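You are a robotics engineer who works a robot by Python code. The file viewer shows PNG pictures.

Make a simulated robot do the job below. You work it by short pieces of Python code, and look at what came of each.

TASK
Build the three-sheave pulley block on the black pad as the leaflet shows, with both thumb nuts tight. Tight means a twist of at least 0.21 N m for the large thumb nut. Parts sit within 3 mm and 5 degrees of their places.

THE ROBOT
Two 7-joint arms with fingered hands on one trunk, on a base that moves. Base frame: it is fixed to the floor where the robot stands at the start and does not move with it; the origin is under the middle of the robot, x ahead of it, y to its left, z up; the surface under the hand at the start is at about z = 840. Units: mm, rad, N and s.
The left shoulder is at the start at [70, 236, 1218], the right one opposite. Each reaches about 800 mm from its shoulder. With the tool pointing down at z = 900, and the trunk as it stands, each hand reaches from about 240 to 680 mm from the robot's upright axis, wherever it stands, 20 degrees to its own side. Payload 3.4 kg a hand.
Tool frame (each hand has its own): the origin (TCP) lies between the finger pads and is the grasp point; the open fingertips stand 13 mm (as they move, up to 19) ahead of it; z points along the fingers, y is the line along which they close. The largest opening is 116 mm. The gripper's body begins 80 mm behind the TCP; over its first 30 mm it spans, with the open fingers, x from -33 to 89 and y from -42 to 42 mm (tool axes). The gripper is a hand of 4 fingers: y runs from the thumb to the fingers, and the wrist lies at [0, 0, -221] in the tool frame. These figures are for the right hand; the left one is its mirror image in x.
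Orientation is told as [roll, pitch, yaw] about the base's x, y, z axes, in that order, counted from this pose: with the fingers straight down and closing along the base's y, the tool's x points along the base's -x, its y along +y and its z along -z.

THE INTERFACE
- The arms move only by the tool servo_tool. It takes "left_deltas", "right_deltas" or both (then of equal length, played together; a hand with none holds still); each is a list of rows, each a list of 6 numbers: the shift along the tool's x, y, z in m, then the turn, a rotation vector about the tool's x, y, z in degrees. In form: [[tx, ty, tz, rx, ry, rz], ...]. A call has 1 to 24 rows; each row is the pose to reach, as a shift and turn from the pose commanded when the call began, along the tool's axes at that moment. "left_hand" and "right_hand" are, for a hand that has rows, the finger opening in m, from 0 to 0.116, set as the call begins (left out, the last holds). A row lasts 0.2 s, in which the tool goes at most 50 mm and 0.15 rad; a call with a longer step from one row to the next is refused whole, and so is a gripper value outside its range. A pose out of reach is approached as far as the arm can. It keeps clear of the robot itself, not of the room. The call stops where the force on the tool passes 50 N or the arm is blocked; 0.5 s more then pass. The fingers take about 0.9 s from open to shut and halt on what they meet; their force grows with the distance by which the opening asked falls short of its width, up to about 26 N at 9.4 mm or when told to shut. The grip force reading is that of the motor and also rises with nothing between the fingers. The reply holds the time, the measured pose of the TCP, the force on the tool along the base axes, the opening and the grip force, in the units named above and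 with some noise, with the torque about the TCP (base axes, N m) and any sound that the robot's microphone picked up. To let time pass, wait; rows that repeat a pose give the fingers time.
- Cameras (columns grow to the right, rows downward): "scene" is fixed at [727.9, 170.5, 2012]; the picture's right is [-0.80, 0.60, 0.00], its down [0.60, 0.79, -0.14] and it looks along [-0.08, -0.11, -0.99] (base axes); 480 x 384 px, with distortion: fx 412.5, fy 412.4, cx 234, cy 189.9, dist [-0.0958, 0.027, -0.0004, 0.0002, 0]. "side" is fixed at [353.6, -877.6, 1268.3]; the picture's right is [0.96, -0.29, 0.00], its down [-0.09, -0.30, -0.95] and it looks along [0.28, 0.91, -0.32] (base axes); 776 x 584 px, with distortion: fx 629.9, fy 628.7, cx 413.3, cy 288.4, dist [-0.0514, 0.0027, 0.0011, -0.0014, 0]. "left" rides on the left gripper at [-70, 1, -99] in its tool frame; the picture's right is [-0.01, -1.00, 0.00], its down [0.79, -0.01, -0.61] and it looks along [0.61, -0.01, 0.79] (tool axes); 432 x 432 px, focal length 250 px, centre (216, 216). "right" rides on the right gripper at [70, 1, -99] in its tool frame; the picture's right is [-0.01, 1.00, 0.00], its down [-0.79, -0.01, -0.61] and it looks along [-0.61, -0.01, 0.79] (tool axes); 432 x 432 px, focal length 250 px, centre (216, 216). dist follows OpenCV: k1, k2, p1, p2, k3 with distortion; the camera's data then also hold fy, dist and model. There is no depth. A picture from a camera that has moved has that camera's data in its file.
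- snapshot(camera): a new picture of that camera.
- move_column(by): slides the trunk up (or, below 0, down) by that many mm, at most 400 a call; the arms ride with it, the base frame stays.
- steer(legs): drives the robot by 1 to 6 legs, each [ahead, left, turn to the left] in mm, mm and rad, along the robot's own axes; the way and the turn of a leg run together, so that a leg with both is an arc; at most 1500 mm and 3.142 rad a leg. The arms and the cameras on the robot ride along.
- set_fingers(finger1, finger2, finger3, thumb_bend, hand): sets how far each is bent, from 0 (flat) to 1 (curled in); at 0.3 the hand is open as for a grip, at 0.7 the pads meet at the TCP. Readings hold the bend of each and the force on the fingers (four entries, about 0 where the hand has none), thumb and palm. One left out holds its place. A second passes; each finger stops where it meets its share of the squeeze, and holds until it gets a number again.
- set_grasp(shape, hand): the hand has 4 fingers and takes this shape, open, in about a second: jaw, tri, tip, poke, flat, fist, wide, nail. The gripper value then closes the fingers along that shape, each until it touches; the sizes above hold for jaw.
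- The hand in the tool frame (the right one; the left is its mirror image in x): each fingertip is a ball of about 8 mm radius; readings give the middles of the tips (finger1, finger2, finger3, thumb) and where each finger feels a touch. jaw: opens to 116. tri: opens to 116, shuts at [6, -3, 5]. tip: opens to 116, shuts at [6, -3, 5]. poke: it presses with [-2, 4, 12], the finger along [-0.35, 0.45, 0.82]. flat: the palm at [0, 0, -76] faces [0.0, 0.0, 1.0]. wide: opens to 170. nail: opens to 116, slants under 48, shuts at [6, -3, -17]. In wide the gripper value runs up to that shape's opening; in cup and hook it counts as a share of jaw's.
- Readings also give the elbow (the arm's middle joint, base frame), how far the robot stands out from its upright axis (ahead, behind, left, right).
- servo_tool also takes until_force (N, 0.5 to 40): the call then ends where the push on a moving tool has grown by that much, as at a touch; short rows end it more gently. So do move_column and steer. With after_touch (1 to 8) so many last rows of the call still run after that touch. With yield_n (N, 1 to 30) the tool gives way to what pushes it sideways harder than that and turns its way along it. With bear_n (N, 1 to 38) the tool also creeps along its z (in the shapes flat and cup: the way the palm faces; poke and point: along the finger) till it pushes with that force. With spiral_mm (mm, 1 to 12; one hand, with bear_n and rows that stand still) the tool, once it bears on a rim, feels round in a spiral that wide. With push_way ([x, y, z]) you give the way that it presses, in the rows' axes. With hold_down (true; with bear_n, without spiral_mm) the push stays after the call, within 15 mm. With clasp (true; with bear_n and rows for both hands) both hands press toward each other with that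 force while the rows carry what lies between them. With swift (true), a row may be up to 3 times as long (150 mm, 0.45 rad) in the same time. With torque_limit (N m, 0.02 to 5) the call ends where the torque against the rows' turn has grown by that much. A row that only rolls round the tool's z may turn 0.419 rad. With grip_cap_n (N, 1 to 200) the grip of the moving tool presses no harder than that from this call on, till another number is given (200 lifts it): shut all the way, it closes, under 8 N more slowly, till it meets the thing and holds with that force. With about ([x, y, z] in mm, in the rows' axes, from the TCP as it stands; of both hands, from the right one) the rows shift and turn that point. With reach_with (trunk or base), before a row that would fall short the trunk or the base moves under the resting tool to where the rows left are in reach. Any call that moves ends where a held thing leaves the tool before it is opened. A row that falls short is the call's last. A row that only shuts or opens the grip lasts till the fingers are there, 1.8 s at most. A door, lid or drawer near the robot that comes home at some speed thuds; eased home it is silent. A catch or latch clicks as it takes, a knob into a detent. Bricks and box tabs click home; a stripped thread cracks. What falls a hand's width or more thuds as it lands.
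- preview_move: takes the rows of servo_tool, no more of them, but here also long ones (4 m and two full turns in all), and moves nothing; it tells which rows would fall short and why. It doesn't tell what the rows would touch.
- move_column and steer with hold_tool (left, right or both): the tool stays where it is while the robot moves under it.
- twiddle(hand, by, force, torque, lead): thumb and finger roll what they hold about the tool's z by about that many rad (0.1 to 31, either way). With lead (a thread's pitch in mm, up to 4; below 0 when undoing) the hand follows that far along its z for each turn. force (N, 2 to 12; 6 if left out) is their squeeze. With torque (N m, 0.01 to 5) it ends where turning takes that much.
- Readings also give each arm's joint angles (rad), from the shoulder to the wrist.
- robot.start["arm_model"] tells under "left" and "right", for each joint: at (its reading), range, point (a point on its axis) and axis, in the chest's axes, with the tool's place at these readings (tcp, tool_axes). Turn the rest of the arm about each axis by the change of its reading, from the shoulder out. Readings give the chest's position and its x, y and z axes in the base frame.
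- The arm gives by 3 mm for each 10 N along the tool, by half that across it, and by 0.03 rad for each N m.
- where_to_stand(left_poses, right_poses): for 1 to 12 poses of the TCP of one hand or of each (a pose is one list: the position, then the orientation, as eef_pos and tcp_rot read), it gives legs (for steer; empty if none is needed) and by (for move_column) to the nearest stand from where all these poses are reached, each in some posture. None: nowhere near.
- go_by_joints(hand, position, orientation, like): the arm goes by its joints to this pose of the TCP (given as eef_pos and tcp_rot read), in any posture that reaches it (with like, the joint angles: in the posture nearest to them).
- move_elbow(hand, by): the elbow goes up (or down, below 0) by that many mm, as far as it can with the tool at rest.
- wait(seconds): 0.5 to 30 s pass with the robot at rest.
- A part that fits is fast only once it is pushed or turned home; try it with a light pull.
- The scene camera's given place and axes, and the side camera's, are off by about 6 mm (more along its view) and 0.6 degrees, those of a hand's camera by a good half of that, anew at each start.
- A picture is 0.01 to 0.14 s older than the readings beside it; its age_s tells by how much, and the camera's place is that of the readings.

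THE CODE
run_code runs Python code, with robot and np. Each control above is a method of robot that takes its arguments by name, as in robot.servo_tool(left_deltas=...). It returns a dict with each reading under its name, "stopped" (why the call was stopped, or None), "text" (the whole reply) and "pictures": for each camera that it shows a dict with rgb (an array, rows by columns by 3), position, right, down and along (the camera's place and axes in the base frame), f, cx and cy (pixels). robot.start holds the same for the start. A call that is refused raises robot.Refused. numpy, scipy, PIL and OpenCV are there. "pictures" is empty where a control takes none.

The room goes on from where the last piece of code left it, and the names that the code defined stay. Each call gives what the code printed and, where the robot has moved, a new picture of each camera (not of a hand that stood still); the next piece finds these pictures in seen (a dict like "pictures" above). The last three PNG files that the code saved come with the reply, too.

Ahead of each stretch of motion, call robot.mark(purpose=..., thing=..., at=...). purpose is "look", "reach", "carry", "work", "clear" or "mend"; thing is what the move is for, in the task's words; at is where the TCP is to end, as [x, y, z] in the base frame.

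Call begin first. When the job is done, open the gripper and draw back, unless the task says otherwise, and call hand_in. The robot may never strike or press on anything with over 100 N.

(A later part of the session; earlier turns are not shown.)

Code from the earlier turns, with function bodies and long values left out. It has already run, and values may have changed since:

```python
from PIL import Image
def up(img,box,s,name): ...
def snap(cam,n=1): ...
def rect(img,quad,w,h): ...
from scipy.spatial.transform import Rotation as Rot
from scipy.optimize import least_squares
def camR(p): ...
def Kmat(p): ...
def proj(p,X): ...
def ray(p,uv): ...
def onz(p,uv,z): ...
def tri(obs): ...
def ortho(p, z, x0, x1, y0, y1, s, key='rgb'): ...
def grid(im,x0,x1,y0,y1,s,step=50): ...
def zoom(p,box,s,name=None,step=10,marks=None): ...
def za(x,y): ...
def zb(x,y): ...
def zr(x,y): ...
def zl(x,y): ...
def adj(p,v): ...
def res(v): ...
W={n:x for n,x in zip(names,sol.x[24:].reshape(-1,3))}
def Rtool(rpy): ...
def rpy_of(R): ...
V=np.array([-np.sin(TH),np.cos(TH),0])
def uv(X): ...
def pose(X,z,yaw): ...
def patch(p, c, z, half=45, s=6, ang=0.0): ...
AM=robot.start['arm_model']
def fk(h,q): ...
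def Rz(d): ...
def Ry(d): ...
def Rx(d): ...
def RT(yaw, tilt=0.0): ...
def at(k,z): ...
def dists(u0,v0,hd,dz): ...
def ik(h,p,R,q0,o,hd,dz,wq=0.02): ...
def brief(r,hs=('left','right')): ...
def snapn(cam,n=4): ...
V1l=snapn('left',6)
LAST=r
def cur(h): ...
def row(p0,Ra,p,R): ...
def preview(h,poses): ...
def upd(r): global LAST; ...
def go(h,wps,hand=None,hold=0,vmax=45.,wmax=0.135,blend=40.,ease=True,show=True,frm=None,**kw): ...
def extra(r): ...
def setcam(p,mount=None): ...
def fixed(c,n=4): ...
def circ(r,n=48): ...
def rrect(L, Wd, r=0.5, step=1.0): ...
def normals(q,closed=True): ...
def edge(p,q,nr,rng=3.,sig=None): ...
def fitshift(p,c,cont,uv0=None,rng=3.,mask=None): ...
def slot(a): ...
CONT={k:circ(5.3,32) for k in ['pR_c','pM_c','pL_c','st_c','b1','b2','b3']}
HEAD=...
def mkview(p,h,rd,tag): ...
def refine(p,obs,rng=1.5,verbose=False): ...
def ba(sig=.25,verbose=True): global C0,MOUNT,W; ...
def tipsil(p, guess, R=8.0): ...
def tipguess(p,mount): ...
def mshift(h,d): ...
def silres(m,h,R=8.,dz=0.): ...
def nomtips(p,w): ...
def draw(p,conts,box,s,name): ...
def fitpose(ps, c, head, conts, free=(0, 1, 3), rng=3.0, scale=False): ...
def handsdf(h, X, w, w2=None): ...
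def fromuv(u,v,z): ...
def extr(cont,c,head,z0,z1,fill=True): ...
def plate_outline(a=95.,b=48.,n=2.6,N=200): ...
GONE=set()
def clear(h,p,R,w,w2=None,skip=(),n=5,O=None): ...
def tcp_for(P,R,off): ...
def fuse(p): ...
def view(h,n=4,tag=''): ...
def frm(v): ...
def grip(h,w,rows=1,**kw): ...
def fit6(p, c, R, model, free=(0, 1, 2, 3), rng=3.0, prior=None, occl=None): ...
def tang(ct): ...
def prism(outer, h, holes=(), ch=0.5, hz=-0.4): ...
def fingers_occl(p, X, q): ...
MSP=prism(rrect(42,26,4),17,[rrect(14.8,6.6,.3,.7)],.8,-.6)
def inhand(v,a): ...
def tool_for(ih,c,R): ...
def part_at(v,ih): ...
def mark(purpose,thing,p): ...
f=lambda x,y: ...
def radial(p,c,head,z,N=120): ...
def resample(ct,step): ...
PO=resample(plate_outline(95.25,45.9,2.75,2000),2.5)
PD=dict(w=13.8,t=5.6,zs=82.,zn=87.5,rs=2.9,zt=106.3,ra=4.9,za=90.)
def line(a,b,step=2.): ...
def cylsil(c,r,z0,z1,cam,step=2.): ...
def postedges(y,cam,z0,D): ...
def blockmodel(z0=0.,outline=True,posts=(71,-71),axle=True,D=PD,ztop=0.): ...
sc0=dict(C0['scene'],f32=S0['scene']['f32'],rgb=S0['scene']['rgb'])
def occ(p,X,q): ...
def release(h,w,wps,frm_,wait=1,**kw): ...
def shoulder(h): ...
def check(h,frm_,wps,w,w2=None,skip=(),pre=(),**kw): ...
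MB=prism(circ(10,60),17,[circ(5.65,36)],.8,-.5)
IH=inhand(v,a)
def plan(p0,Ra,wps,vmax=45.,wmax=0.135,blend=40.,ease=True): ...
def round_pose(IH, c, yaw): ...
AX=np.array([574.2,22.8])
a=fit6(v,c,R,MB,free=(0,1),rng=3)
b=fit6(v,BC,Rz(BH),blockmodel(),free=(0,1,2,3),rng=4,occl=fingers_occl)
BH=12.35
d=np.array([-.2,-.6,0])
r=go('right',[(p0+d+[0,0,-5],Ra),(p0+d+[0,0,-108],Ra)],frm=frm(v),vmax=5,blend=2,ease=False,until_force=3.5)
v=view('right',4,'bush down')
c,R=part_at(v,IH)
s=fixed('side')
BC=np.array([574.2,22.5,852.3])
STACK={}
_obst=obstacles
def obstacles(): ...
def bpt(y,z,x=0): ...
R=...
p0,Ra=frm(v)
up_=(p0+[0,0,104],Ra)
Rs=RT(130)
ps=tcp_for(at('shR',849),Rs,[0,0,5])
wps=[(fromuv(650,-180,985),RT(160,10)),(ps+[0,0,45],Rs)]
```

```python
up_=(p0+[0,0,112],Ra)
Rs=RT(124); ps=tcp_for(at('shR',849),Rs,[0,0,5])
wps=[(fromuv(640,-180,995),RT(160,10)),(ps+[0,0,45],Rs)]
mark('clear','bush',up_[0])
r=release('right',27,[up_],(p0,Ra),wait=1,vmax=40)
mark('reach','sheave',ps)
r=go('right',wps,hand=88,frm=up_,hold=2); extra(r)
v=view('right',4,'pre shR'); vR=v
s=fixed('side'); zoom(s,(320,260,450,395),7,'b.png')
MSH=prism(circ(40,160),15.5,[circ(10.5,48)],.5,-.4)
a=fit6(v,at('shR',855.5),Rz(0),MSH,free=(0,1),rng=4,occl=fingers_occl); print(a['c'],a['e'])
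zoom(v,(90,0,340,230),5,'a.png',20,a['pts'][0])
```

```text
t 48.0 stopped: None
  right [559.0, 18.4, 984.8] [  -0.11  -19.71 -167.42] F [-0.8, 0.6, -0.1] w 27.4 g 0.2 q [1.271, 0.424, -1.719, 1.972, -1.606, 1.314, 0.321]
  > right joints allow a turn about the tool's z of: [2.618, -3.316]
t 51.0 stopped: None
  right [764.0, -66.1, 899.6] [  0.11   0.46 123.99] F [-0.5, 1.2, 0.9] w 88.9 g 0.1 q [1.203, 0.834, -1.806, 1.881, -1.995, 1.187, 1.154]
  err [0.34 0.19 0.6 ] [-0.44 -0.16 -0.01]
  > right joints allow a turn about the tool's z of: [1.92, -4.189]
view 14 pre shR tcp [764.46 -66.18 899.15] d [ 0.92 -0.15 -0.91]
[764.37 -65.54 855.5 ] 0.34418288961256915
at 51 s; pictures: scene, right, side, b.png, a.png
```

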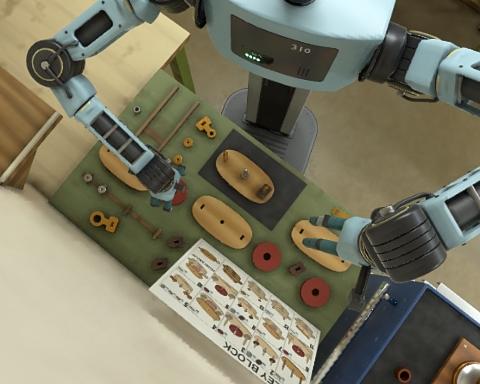

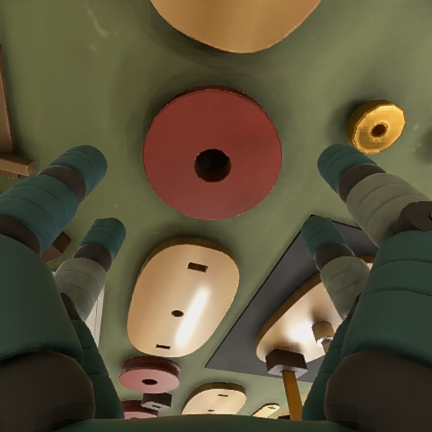

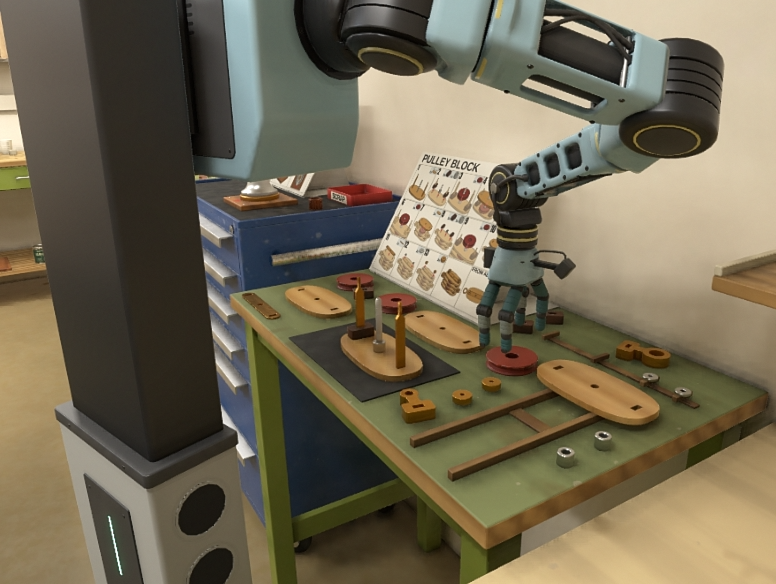

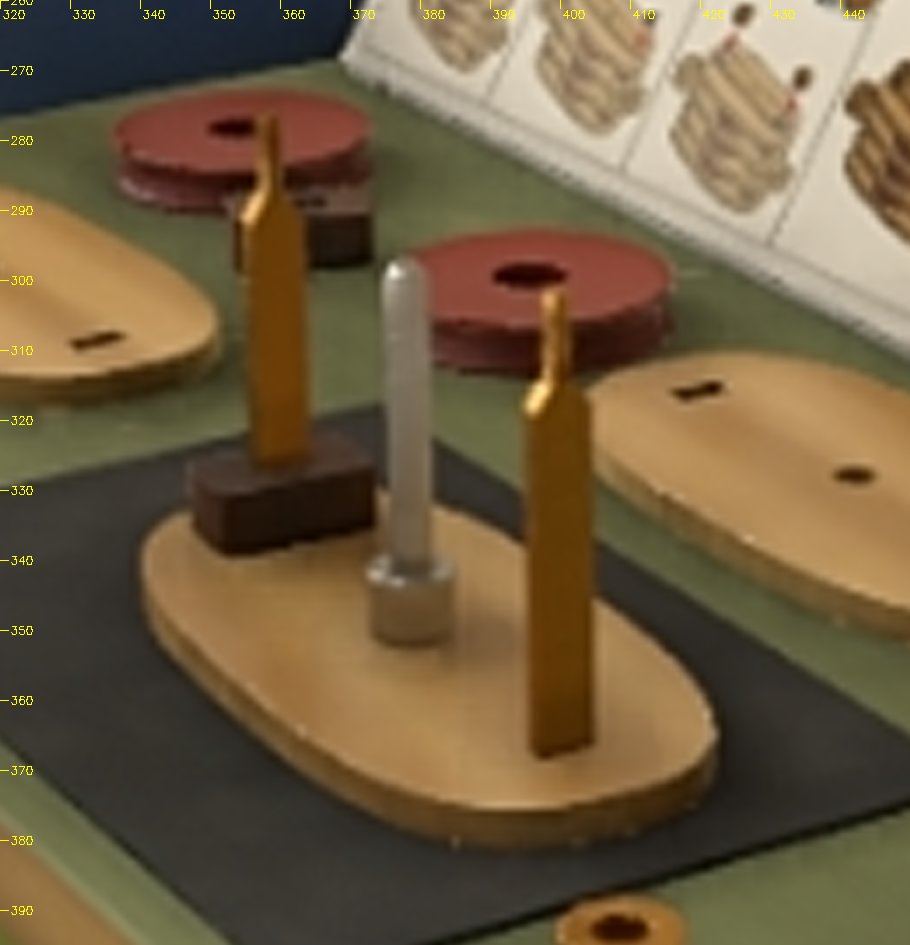

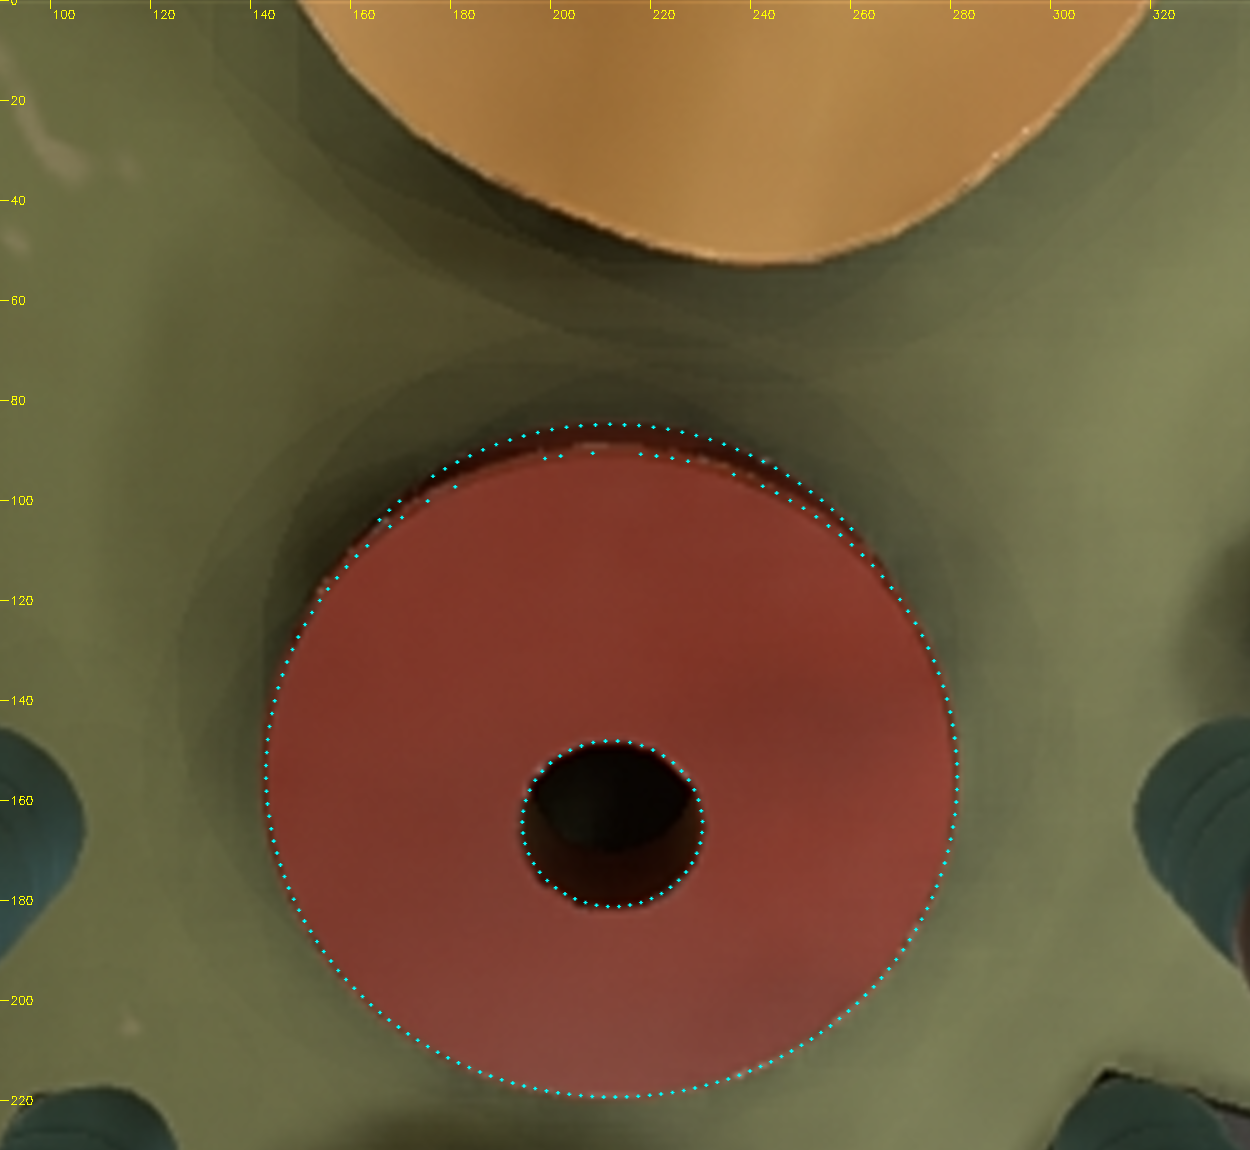

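```python
def chest(): return np.array(LAST['chest position']),np.array(LAST['chest axes']).T
def fkw(h,q):
    t,R,pts,_=fk(h,q); c,A=chest(); return c+A@t,A@R,c+pts@A.T
def ikw(h,p,R,q0,wq=.02):
    rg=np.array(AM[h]['range']); q0=np.clip(q0,rg[:,0]+.02,rg[:,1]-.02)
    def f(q):
        t,Rq,_=fkw(h,q); return np.r_[(t-p)/10,Rot.from_matrix(Rq@R.T).as_rotvec()*20,wq*(q-q0)]
    s=least_squares(f,q0,bounds=(rg[:,0],rg[:,1])); return s.x,np.linalg.norm(s.fun[:6])
a=fit6([V1l],at('spD',857),Rz(-6),MSP,free=(0,1,3),rng=2); print(a['c'],a['head'])
a=fit6([sc0],at('spD',857),Rz(-6),MSP,free=(0,1,3),rng=2); print(a['c'],a['head'])
Rg=RT(84,-22); cD=at('spD',850.7); pg=tcp_for(cD,Rg,[-19,0,5])
print(clear('left',pg,Rg,52))
pj=pg+np.array([0,0,190.])
qs=np.array(LAST['left_joint angles'])
for q0 in [[1.2,1.,-1.75,1.6,-1.9,1.,0.],[1.6,.9,-1.9,1.6,-1.5,1.2,0.]]:
    qe,e=ikw('left',pj,Rg,np.array(q0)); print(qe,e)
    for t in np.linspace(0,1,9):
        p,R,pts=fkw('left',qs+(qe-qs)*t); print(round(t,2),uv(p).round(),uv(pts[3]).round(),uv(pts[5]).round(),R[:,2])
print(preview('left',[(pj,Rg),(pg,Rg)]))
```

```text
[616.39 318.41 857.  ] -8.99433615474971
[616.18 318.18 857.  ] -11.669493403199313
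[(2.2, 'shM', 'dist-1-1'), (5.0, 'spD', 'dist+1-1'), (7.2, 'pL', 'dist+1+1'), (33.5, 'shL', 'dist+1+1'), (49.6, 'leaflet', 'prox+1-1')]
[ 1.38  0.87 -1.52  1.48 -1.3   1.5  -0.11] 2.5042441946764377e-05
0.0 [ 616.  123. 1341.] [ 333.  225. 1513.] [ 616.  123. 1563.] [ 0.  0. -1.]
0.12 [ 591.  224. 1345.] [ 273.  249. 1493.] [ 569.  234. 1565.] [ 0.11 -0.02 -0.99]
0.25 [ 557.  298. 1317.] [ 229.  269. 1453.] [ 517.  326. 1533.] [ 0.21 -0.08 -0.98]
0.38 [ 537.  334. 1263.] [ 208.  284. 1401.] [ 485.  388. 1471.] [ 0.29 -0.18 -0.94]
0.5 [ 544.  331. 1197.] [ 213.  295. 1347.] [ 489.  414. 1395.] [ 0.33 -0.3  -0.89]
0.62 [ 574.  295. 1137.] [ 242.  301. 1303.] [ 529.  403. 1326.] [ 0.32 -0.42 -0.85]
0.75 [ 613.  238. 1095.] [ 291.  299. 1277.] [ 590.  358. 1279.] [ 0.24 -0.5  -0.83]
0.88 [ 647.  178. 1068.] [ 348.  290. 1273.] [ 652.  290. 1259.] [ 0.11 -0.49 -0.86]
1.0 [ 672.  135. 1052.] [ 404.  272. 1292.] [ 701.  213. 1258.] [-0.04 -0.37 -0.93]
[ 1.57  0.86 -1.79  1.48 -1.16  1.4  -0.14] 1.683564133797013e-05
0.0 [ 616.  123. 1341.] [ 333.  225. 1513.] [ 616.  123. 1563.] [ 0.  0. -1.]
0.12 [ 589.  226. 1344.] [ 269.  249. 1493.] [ 566.  239. 1564.] [ 0.12 -0.03 -0.99]
0.25 [ 555.  299. 1314.] [ 223.  268. 1452.] [ 511.  334. 1528.] [ 0.24 -0.11 -0.97]
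0.38 [ 539.  330. 1257.] [ 203.  284. 1398.] [ 480.  396. 1460.] [ 0.34 -0.22 -0.92]
0.5 [ 552.  320. 1190.] [ 212.  295. 1344.] [ 490.  417. 1379.] [ 0.39 -0.35 -0.85]
0.62 [ 587.  276. 1133.] [ 247.  301. 1303.] [ 536.  398. 1311.] [ 0.36 -0.47 -0.8 ]
0.75 [ 625.  215. 1094.] [ 299.  300. 1284.] [ 600.  347. 1270.] [ 0.26 -0.55 -0.79]
0.88 [ 654.  159. 1068.] [ 357.  291. 1291.] [ 659.  278. 1255.] [ 0.11 -0.53 -0.84]
1.0 [ 672.  135. 1052.] [ 409.  272. 1322.] [ 701.  213. 1258.] [-0.04 -0.37 -0.93]
left hand would fall short: row 2 (row 2: joint 1, 2 at its end (1 is at the shoulder); short by 152.0 mm and 0.0 rad; another posture of the arm reaches the last pose; with reach_with the robot looks for a place from which the rows are in reach)
left fingertips at the last pose, as now bent (base frame): [[551.0, 326.0, 852.0], [547.0, 291.0, 866.0], [679.0, 277.0, 866.0], [682.0, 312.0, 852.0]]
at 51 s; pictures: scene, side
```

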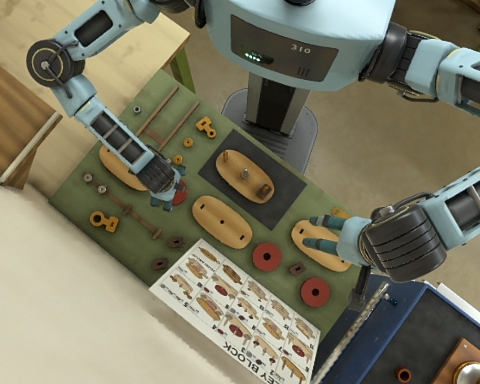

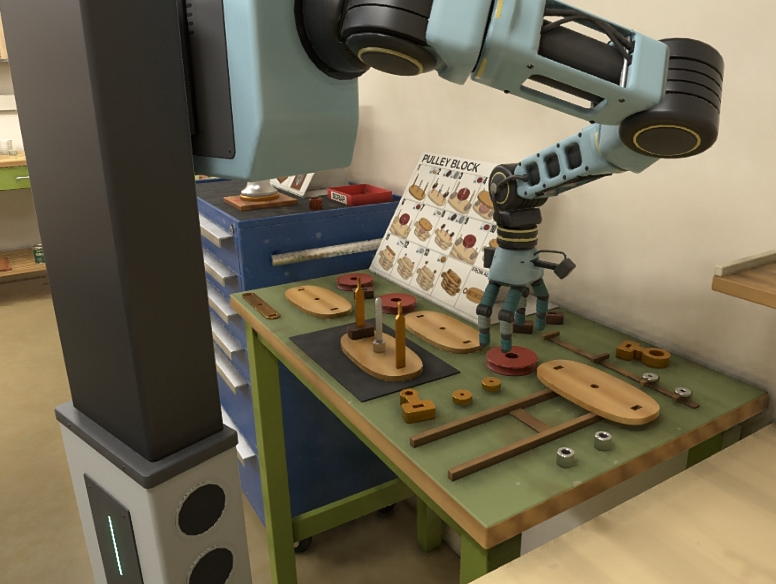

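```python
HEAD['spD']=-10
Rg=RT(80,-25); pg=tcp_for(cD,Rg,[-19,0,5]); pj=pg+np.array([0,0,170.])
qe,e=ikw('left',pj,Rg,np.array([1.35,.9,-1.6,1.5,-1.4,1.3,0.])); print(qe,e,clear('left',pg,Rg,52))
mark('reach','spacer block',pg)
r=upd(robot.set_grasp(shape='tip',hand='left'))
r=upd(robot.go_by_joints(hand='left',position=[float(x) for x in pj],orientation=[float(x) for x in rpy_of(Rg)],like=[float(x) for x in qe])); brief(r); extra(r)
print(preview('left',[(pg+[0,0,30],Rg),(pg,Rg)]))
```

```text
[ 1.36  0.83 -1.56  1.39 -1.25  1.5  -0.24] 1.564442726032768e-05 [(3.9, 'shM', 'dist-1-1'), (5.0, 'spD', 'dist+1-1'), (8.4, 'pL', 'dist+1+1'), (30.0, 'shL', 'dist+1+1'), (48.7, 'leaflet', 'prox+1-1')]
t 56.1 stopped: None
  left [614.2, 303.8, 1032.5] [-0.29 24.98 79.64] F [-0.5, -0.1, 0.2] w 115.9 g 0.0 q [1.353, 0.846, -1.532, 1.422, -1.269, 1.51, -0.225]
  right [764.5, -65.9, 899.6] [  0.11   0.46 123.99] F [-0.1, 0.1, -0.2] w 88.9 g 0.1 q [1.216, 0.834, -1.82, 1.887, -1.988, 1.182, 1.155]
every row is in reach
left fingertips at the last pose, as now bent (base frame): [[550.0, 329.0, 852.0], [544.0, 295.0, 868.0], [675.0, 273.0, 867.0], [680.0, 307.0, 851.0]]
at 56 s; pictures: scene, left, side
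```

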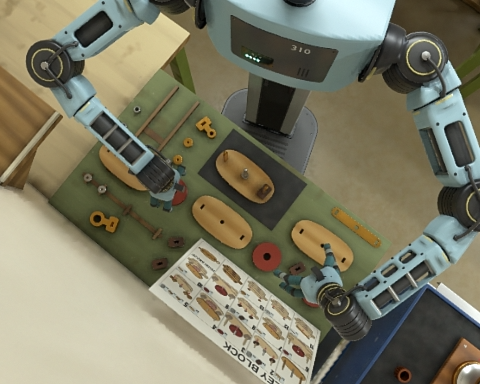

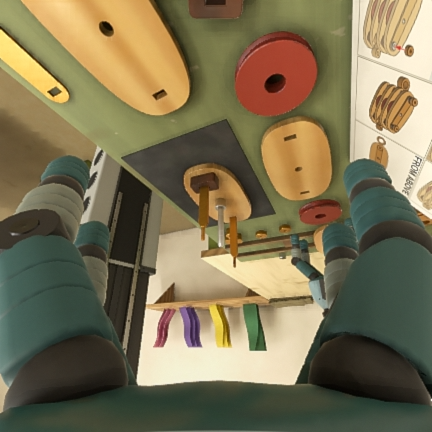

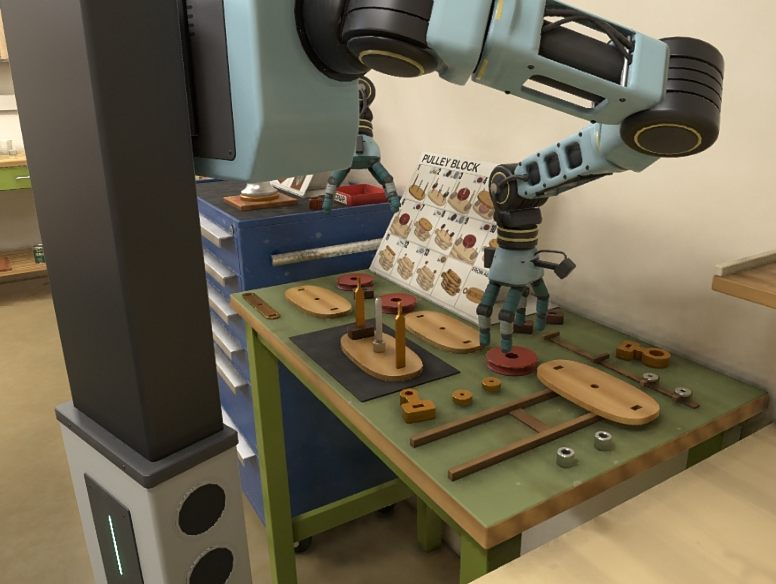

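```python
v=view('left',6,'above spD')
def autoobs(p,ks,rng=3,tol=5):
    for k in ks:
        c,sc,e,q=fitshift(p,W[k],CONT[k],None,rng); d=c-proj(p,W[k])[0]
        ok=.85<sc<1.15 and e<.45 and np.linalg.norm(d)<tol
        print(k,d,round(sc,2),round(e,2),ok)
        if ok: p['obs'][k]=c
autoobs(v,['pL_c','pL_r','shM','pM_l','pM_c','pM_r','st_r'])
im=zoom(v,(330,0,432,200),6,None,0); Image.fromarray(np.rot90(im,1).copy()).save('b.png')
vL0=v
r=go('left',[(pg+[0,0,30],Rg)],hand=52,frm=frm(v),hold=2); extra(r)
v=view('left',4,'pre spD')
a=fit6(v,at('spD',857),Rz(-10),MSP,free=(0,1,2,3),rng=5,occl=fingers_occl); print(a['c'],a['head'],a['e'])
zoom(v,(100,40,340,240),5,'a.png',20,a['pts'][0])
```

```text
view 15 above spD tcp [ 615.06  303.82 1032.69] d [1.72 0.03 0.38]
pL_c [ 1.79 -0.62] 1.09 0.1 True
pL_r [ 0.94 -0.18] 1.01 0.26 True
shM [ 0.94 -0.13] 0.99 0.19 True
pM_l [0.68 0.1 ] 1.0 0.23 True
pM_c [0.75 0.19] 0.97 0.09 True
pM_r [0.47 0.33] 1.01 0.18 True
st_r [ 1.55 -0.96] 1.07 0.32 True
t 58.0 stopped: None
  left [612.3, 302.1, 893.8] [ 0.06 25.1  80.27] F [-0.3, 0.1, 0.1] w 51.3 g 0.1 q [1.115, 0.681, -1.583, 1.122, -1.335, 1.297, -0.417]
  err [-1.57 -1.34  0.54] [-0.09  0.07  0.25]
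  > left joints allow a turn about the tool's z of: [2.443, -3.491]
view 16 pre spD tcp [613.06 302.4  893.89] d [1.52 0.6  0.18]
[616.29 318.86 857.91] -9.461700643999075 0.19733674539822954
at 58 s; pictures: scene, left, side, b.png, a.png
```

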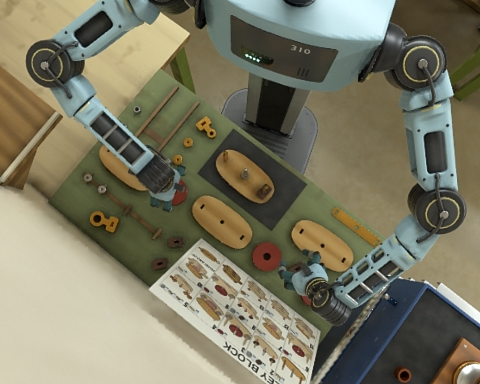

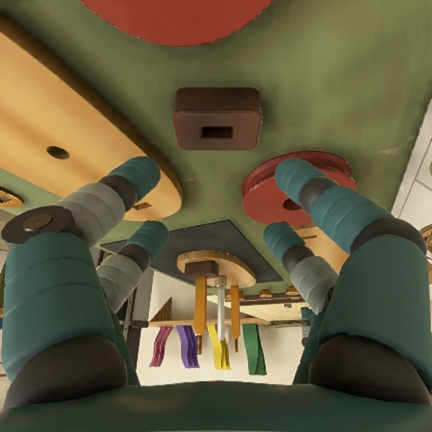

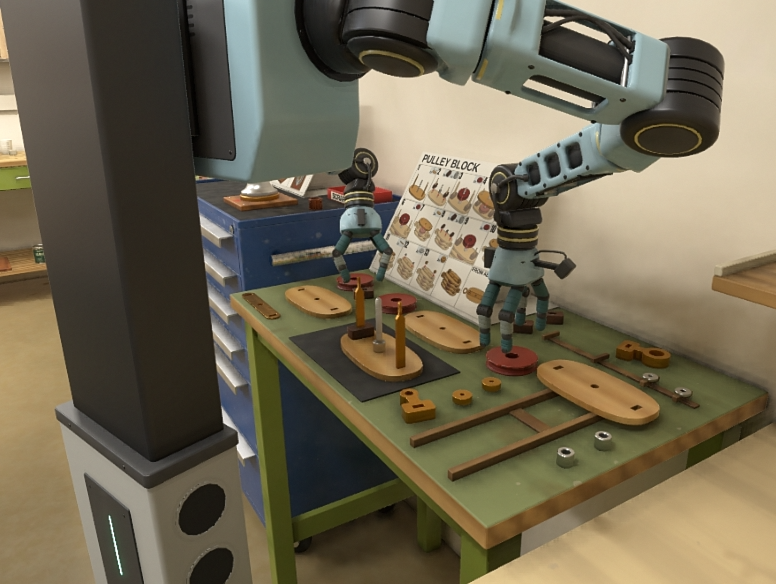

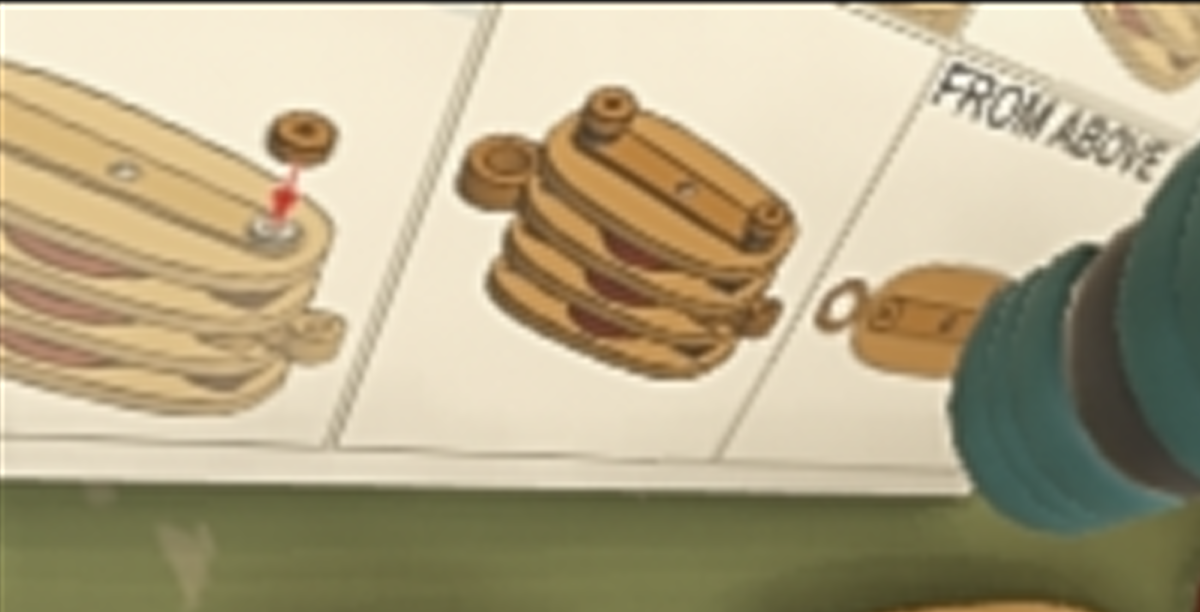

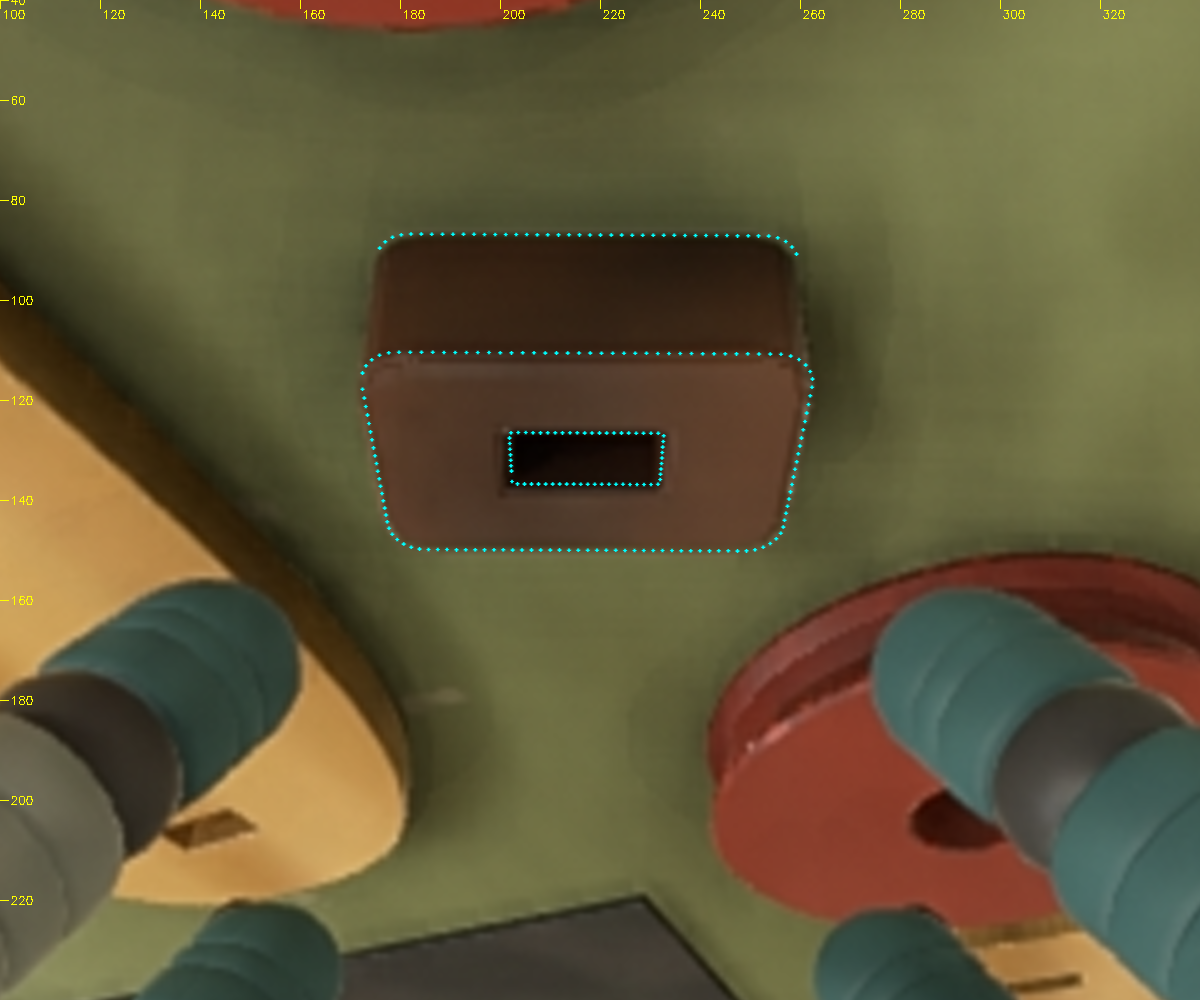

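```python
v['obs']['spD']=proj(v,a['c']-[0,0,.6])[0]
cD=a['c']-[0,0,6.6]; Rg=RT(a['head']+90,-25); pg=tcp_for(cD,Rg,[-19,0,5])
r=go('left',[(pg+[0,0,16],Rg),(pg,Rg)],frm=frm(v),vmax=10,blend=6,until_force=5); extra(r)
if not r['stopped']: r=grip('left',33,grip_cap_n=14); print(r.get('left_touch'))
v=view('left',4,'grip spD')
a=fit6(v,v['tp']+v['tR']@np.array([-16.2,0,-1]),a['R'],MSP,free=(0,1,2,3),rng=5,occl=fingers_occl); print(a['c'],a['head'],a['e'])
IH=inhand(v,a); print(IH[0]); GONE.add('spD')
zoom(v,(120,90,320,250),6,'a.png',20,a['pts'][0])
ph,Rh=tool_for(IH,bpt(-71,958+17+15-852.3),Rz(BH)); p0,Ra=frm(v)
wps=[(p0+[0,0,50],Ra),(fromuv(610,-40,1012),RT(95,-25)),(ph+V*35+[0,0,12],Rh),(ph,Rh)]
check('left',frm(v),wps,36,8)
pe,Re=tool_for(IH,bpt(-71,21),Rz(BH)); print(clear('left',pe,Re,36,8,skip=['s1R','base'])); print(preview('left',[(ph,Rh),(pe,Re)]))
```

```text
t 59.7 stopped: None
  left [613.3, 303.4, 862.9] [ 0.06 25.21 80.27] F [0.7, -0.9, -1.1] w 51.5 g 0.0 q [1.066, 0.614, -1.585, 0.998, -1.333, 1.265, -0.485]
  err [-0.5  -0.56 -0.97] [-0.2   0.09 -0.29]
  > left joints allow a turn about the tool's z of: [2.443, -3.491]
t 61.1 stopped: None
  left [613.2, 303.7, 862.9] [-0.06 25.1  80.27] F [-0.5, 0.7, 0.0] w 31.6 g 3.3 q [1.066, 0.614, -1.585, 1.0, -1.333, 1.265, -0.485]
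  tips [[-18.8, 27.2, 4.7], [18.8, 12.8, 2.0], [18.8, -13.0, 1.4], [-19.8, -27.0, 4.9]] ff [6.1, 0.0, 0.0, 0.1, 6.0, 0.0]
  > left joints allow a turn about the tool's z of: [2.443, -3.491]
[[-18.9, 21.1, 4.6], None, None, [-19.1, -20.5, 4.6]]
view 17 grip spD tcp [614.31 303.89 862.87] d [ 2.22  0.38 -0.05]
[616.92 319.22 857.  ] -9.025764603468316 0.19807867906681556
[-16.58   0.02  -1.26]
13 rows; reach 325 527 clear [((24.3, 'pL', 'dist+1+1'), 0), ((26.2, 'tipR', 'dist+1+1'), 12), ((27.8, 'tipR', 'dist+1-1'), 11)]
every row is in reach
[(0.8, 'tipR', 'body'), (13.3, 'axle', 'cam'), (15.1, 'tipL', 'cam'), (39.7, 'e_r', 'dist-1+1'), (66.3, 's1L', 'cam')]
every row is in reach
left fingertips at the last pose, as now bent (base frame): [[564.0, -52.0, 867.0], [585.0, -82.0, 885.0], [610.0, -76.0, 885.0], [617.0, -41.0, 866.0]]
at 61 s; pictures: scene, left, side, a.png
```

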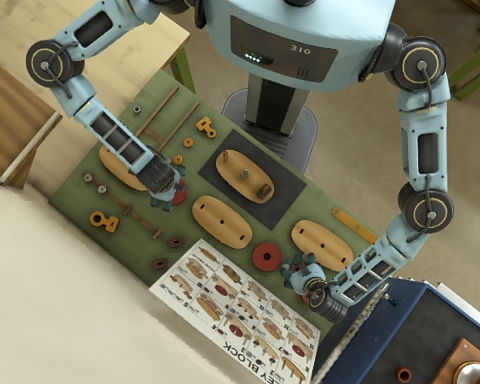

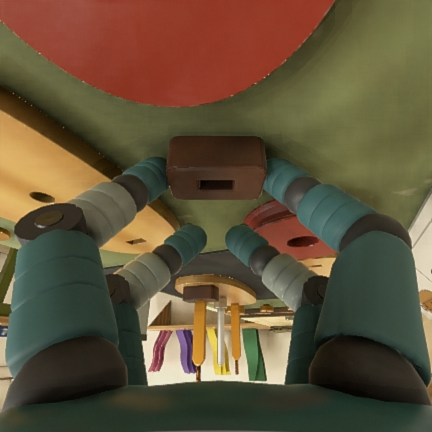

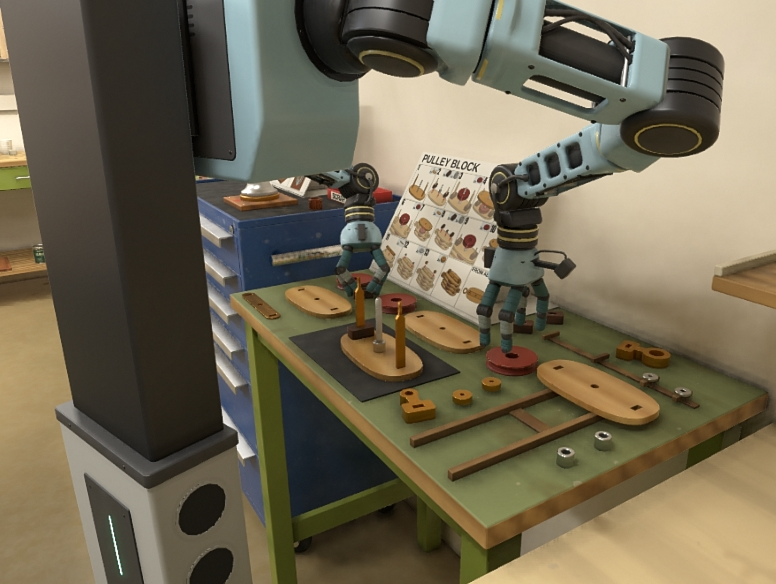

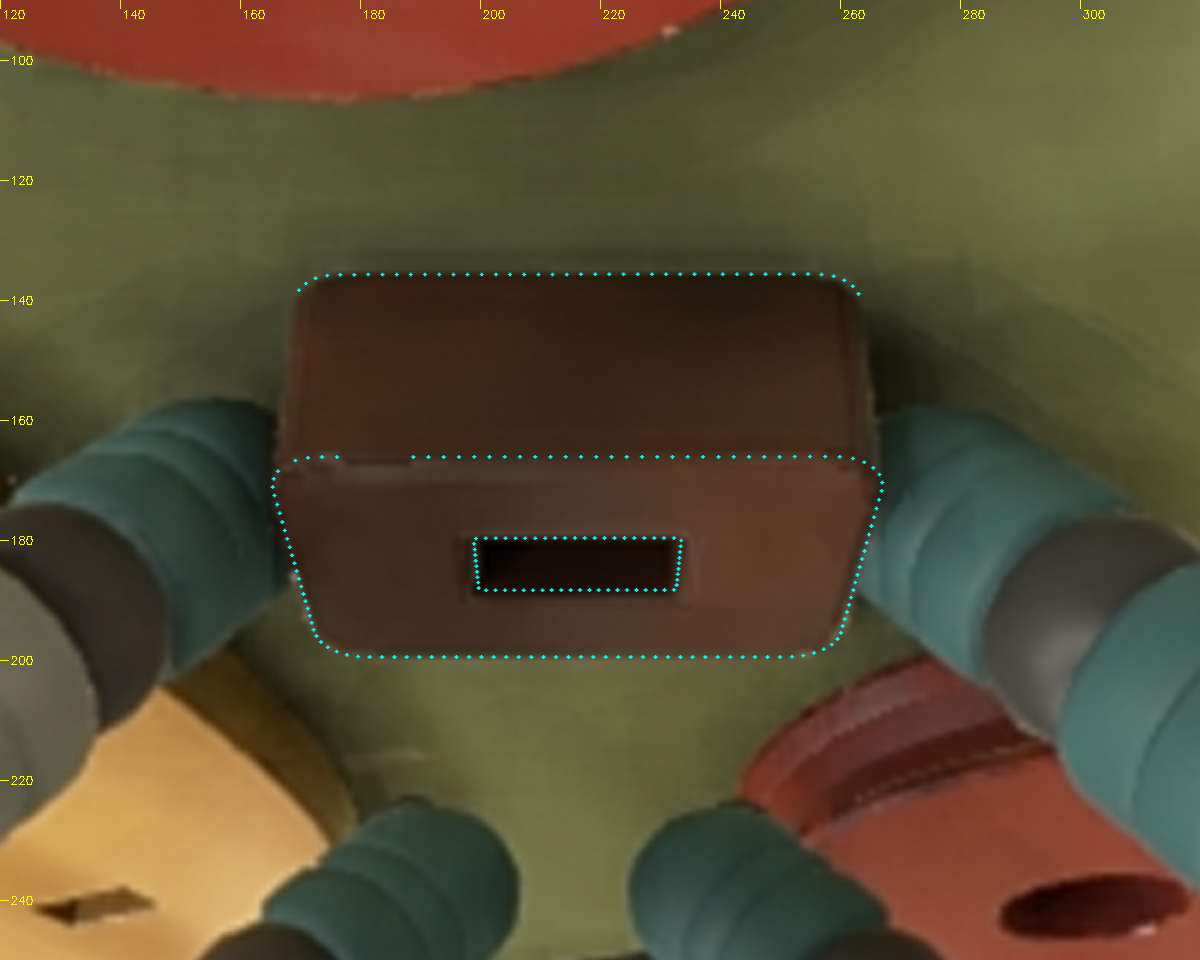

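```python
mark('carry','spacer block',pe)
r=go('left',wps,frm=frm(v),hold=3); extra(r)
v=view('left',6,'hover tipR')
c,R=part_at(v,IH); a=fit6(v,c,R,MSP,free=range(6),rng=3,occl=fingers_occl); print(a['c'],a['x'],a['e'],a['head'])
def above(yy): return lambda p,X,q:(q[:,1]<yy)*fingers_occl(p,X,q)
for fr in [(0,1),(0,1,2)]:
    b=fit6(v,BC,Rz(BH),blockmodel(posts=(-71,),axle=False),free=fr,rng=4,occl=above(132)); print(b['c'],b['c']+Rz(BH)@[0,-71,0],b['e'])
post=np.vstack([line([sx*PD['w']/2,-71+sy*PD['t']/2,PD['zs']-1.6],[sx*3,-71+sy*PD['t']/2,PD['zn']-1.6],.5)[0] for sx in(1,-1) for sy in (1,-1)])
zoom(v,(110,0,320,210),6.5,'a.png',20,np.vstack([a['pts'][0],b['pts'][0],proj(v,b['c']+post@b['R'].T)]))
```

```text
t 65.7 stopped: None
  left [592.0, -62.1, 996.0] [  0.29  24.64 101.81] F [-0.9, -0.7, -0.8] w 34.2 g 4.5 q [1.206, 0.368, -1.707, 2.091, -1.909, 1.096, 1.356]
  err [-0.54 -0.02  0.12] [0.33 0.38 0.02]
  > left joints allow a turn about the tool's z of: [4.363, -1.745]
view 18 hover tipR tcp [593.06 -61.79 996.38] d [2.13 0.61 0.76]
[589.99 -46.39 990.32] [ 0.12  0.14 -0.3  -0.52  0.79  0.16] 0.18312430099010502 11.843431440484144
[575.2   21.13 852.3 ] [590.39 -48.23 852.3 ] 0.24612466915901943
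[575.26  20.92 851.95] [590.44 -48.43 851.95] 0.24302660090555267
at 66 s; pictures: scene, left, side, a.png
```

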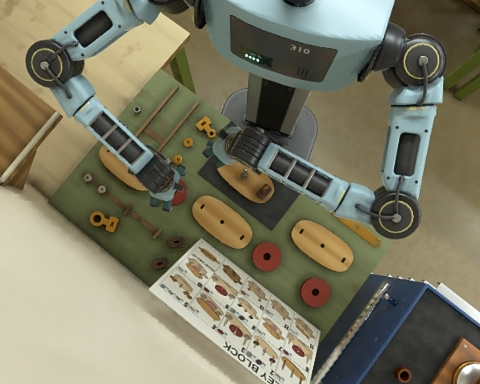

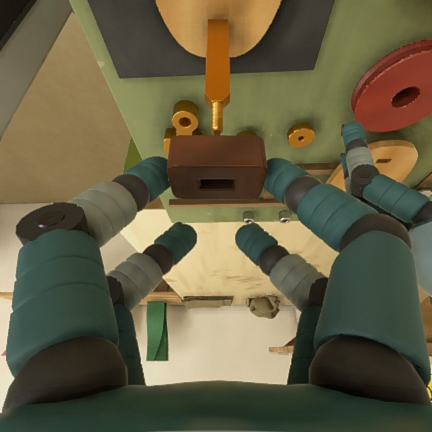

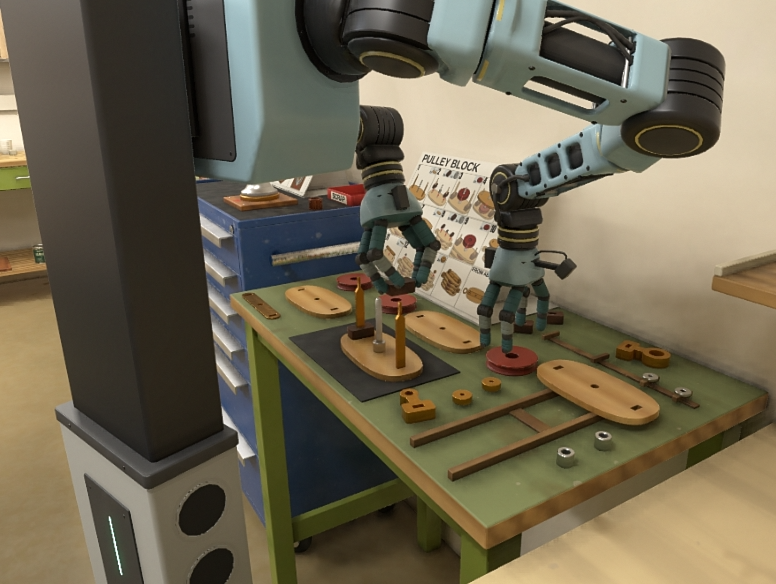

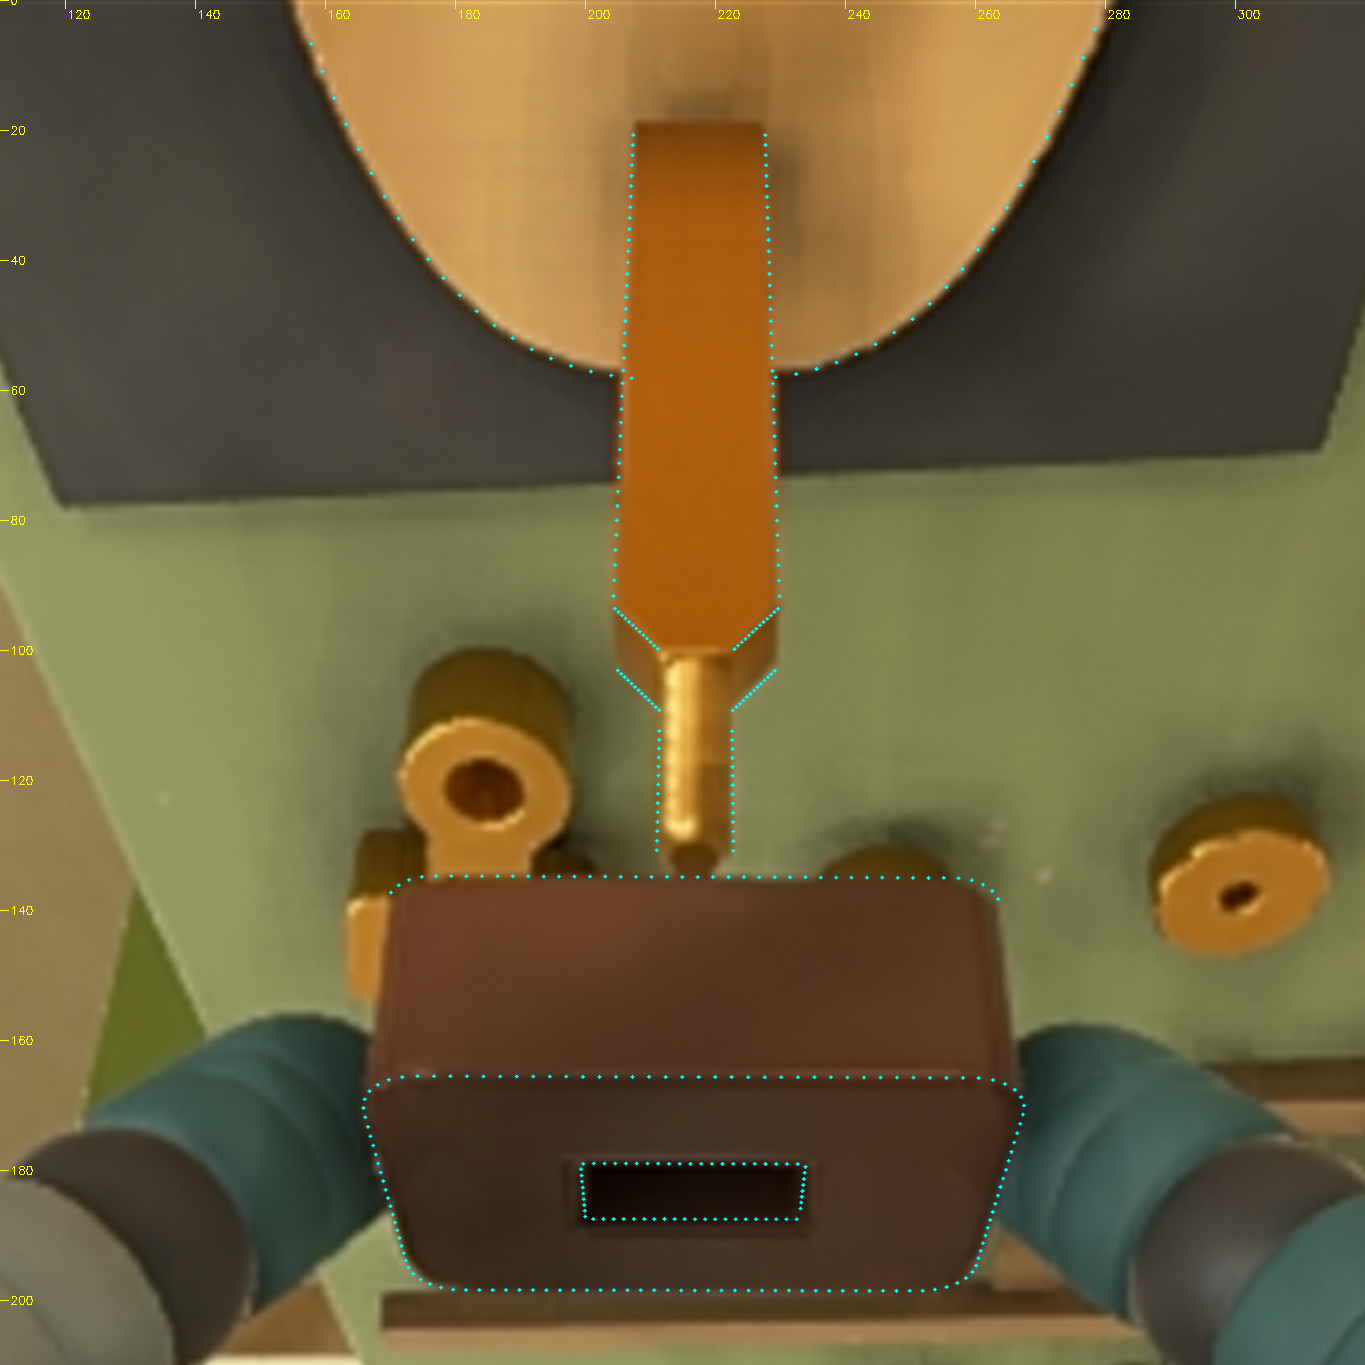

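```python
PD.update(zs=78.6,zn=84.1,zt=105.,za=89.)
q=onz(v,(217.6,18.7),852.2); print('post from its foot',q-Rz(BH)@[0,3,0])
IH=inhand(v,dict(c=(a['c']+c)/2,R=Rz(a['head']*.5+.5*np.degrees(np.arctan2(R[1,0],R[0,0])))))
T=np.array([590.35,-47.9])
p1,R1=tool_for(IH,[*T,958+6+17],Rz(BH)); p2,_=tool_for(IH,[*T,873.5],Rz(BH))
r=go('left',[(p1,R1),(p2,R1)],frm=frm(v),vmax=5,blend=2,ease=False,until_force=3.5); extra(r)
v=view('left',4,'down'); print(part_at(v,IH)[0])
s=fixed('side'); zoom(s,(320,260,450,395),7,'a.png')
```

```text
post from its foot [590.42 -48.02 852.2 ]
t 67.3 stopped: stopped in row 6 (left hand): the force on the tool changed by as much as was asked; the commanded pose now lies on the row's line, as far along as the tool got
  left [594.7, -64.6, 980.8] [  0.    24.87 102.16] F [0.1, 0.0, -0.1] w 34.8 g 2.5 q [1.173, 0.363, -1.728, 2.061, -1.95, 1.068, 1.347]
  err [  1.15  -1.38 101.39] [-0.2  -0.28  0.23]
  > left joints allow a turn about the tool's z of: [4.538, -2.443]
  > stopped in row 6 (left hand): the force on the tool changed by as much as was asked; the commanded pose now lies on the row's line, as far along as the tool got
view 19 down tcp [595.04 -63.56 980.52] d [ 0.68  2.09 -0.55]
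[591.81 -48.27 974.54]
at 67 s; pictures: scene, left, side, a.png
```

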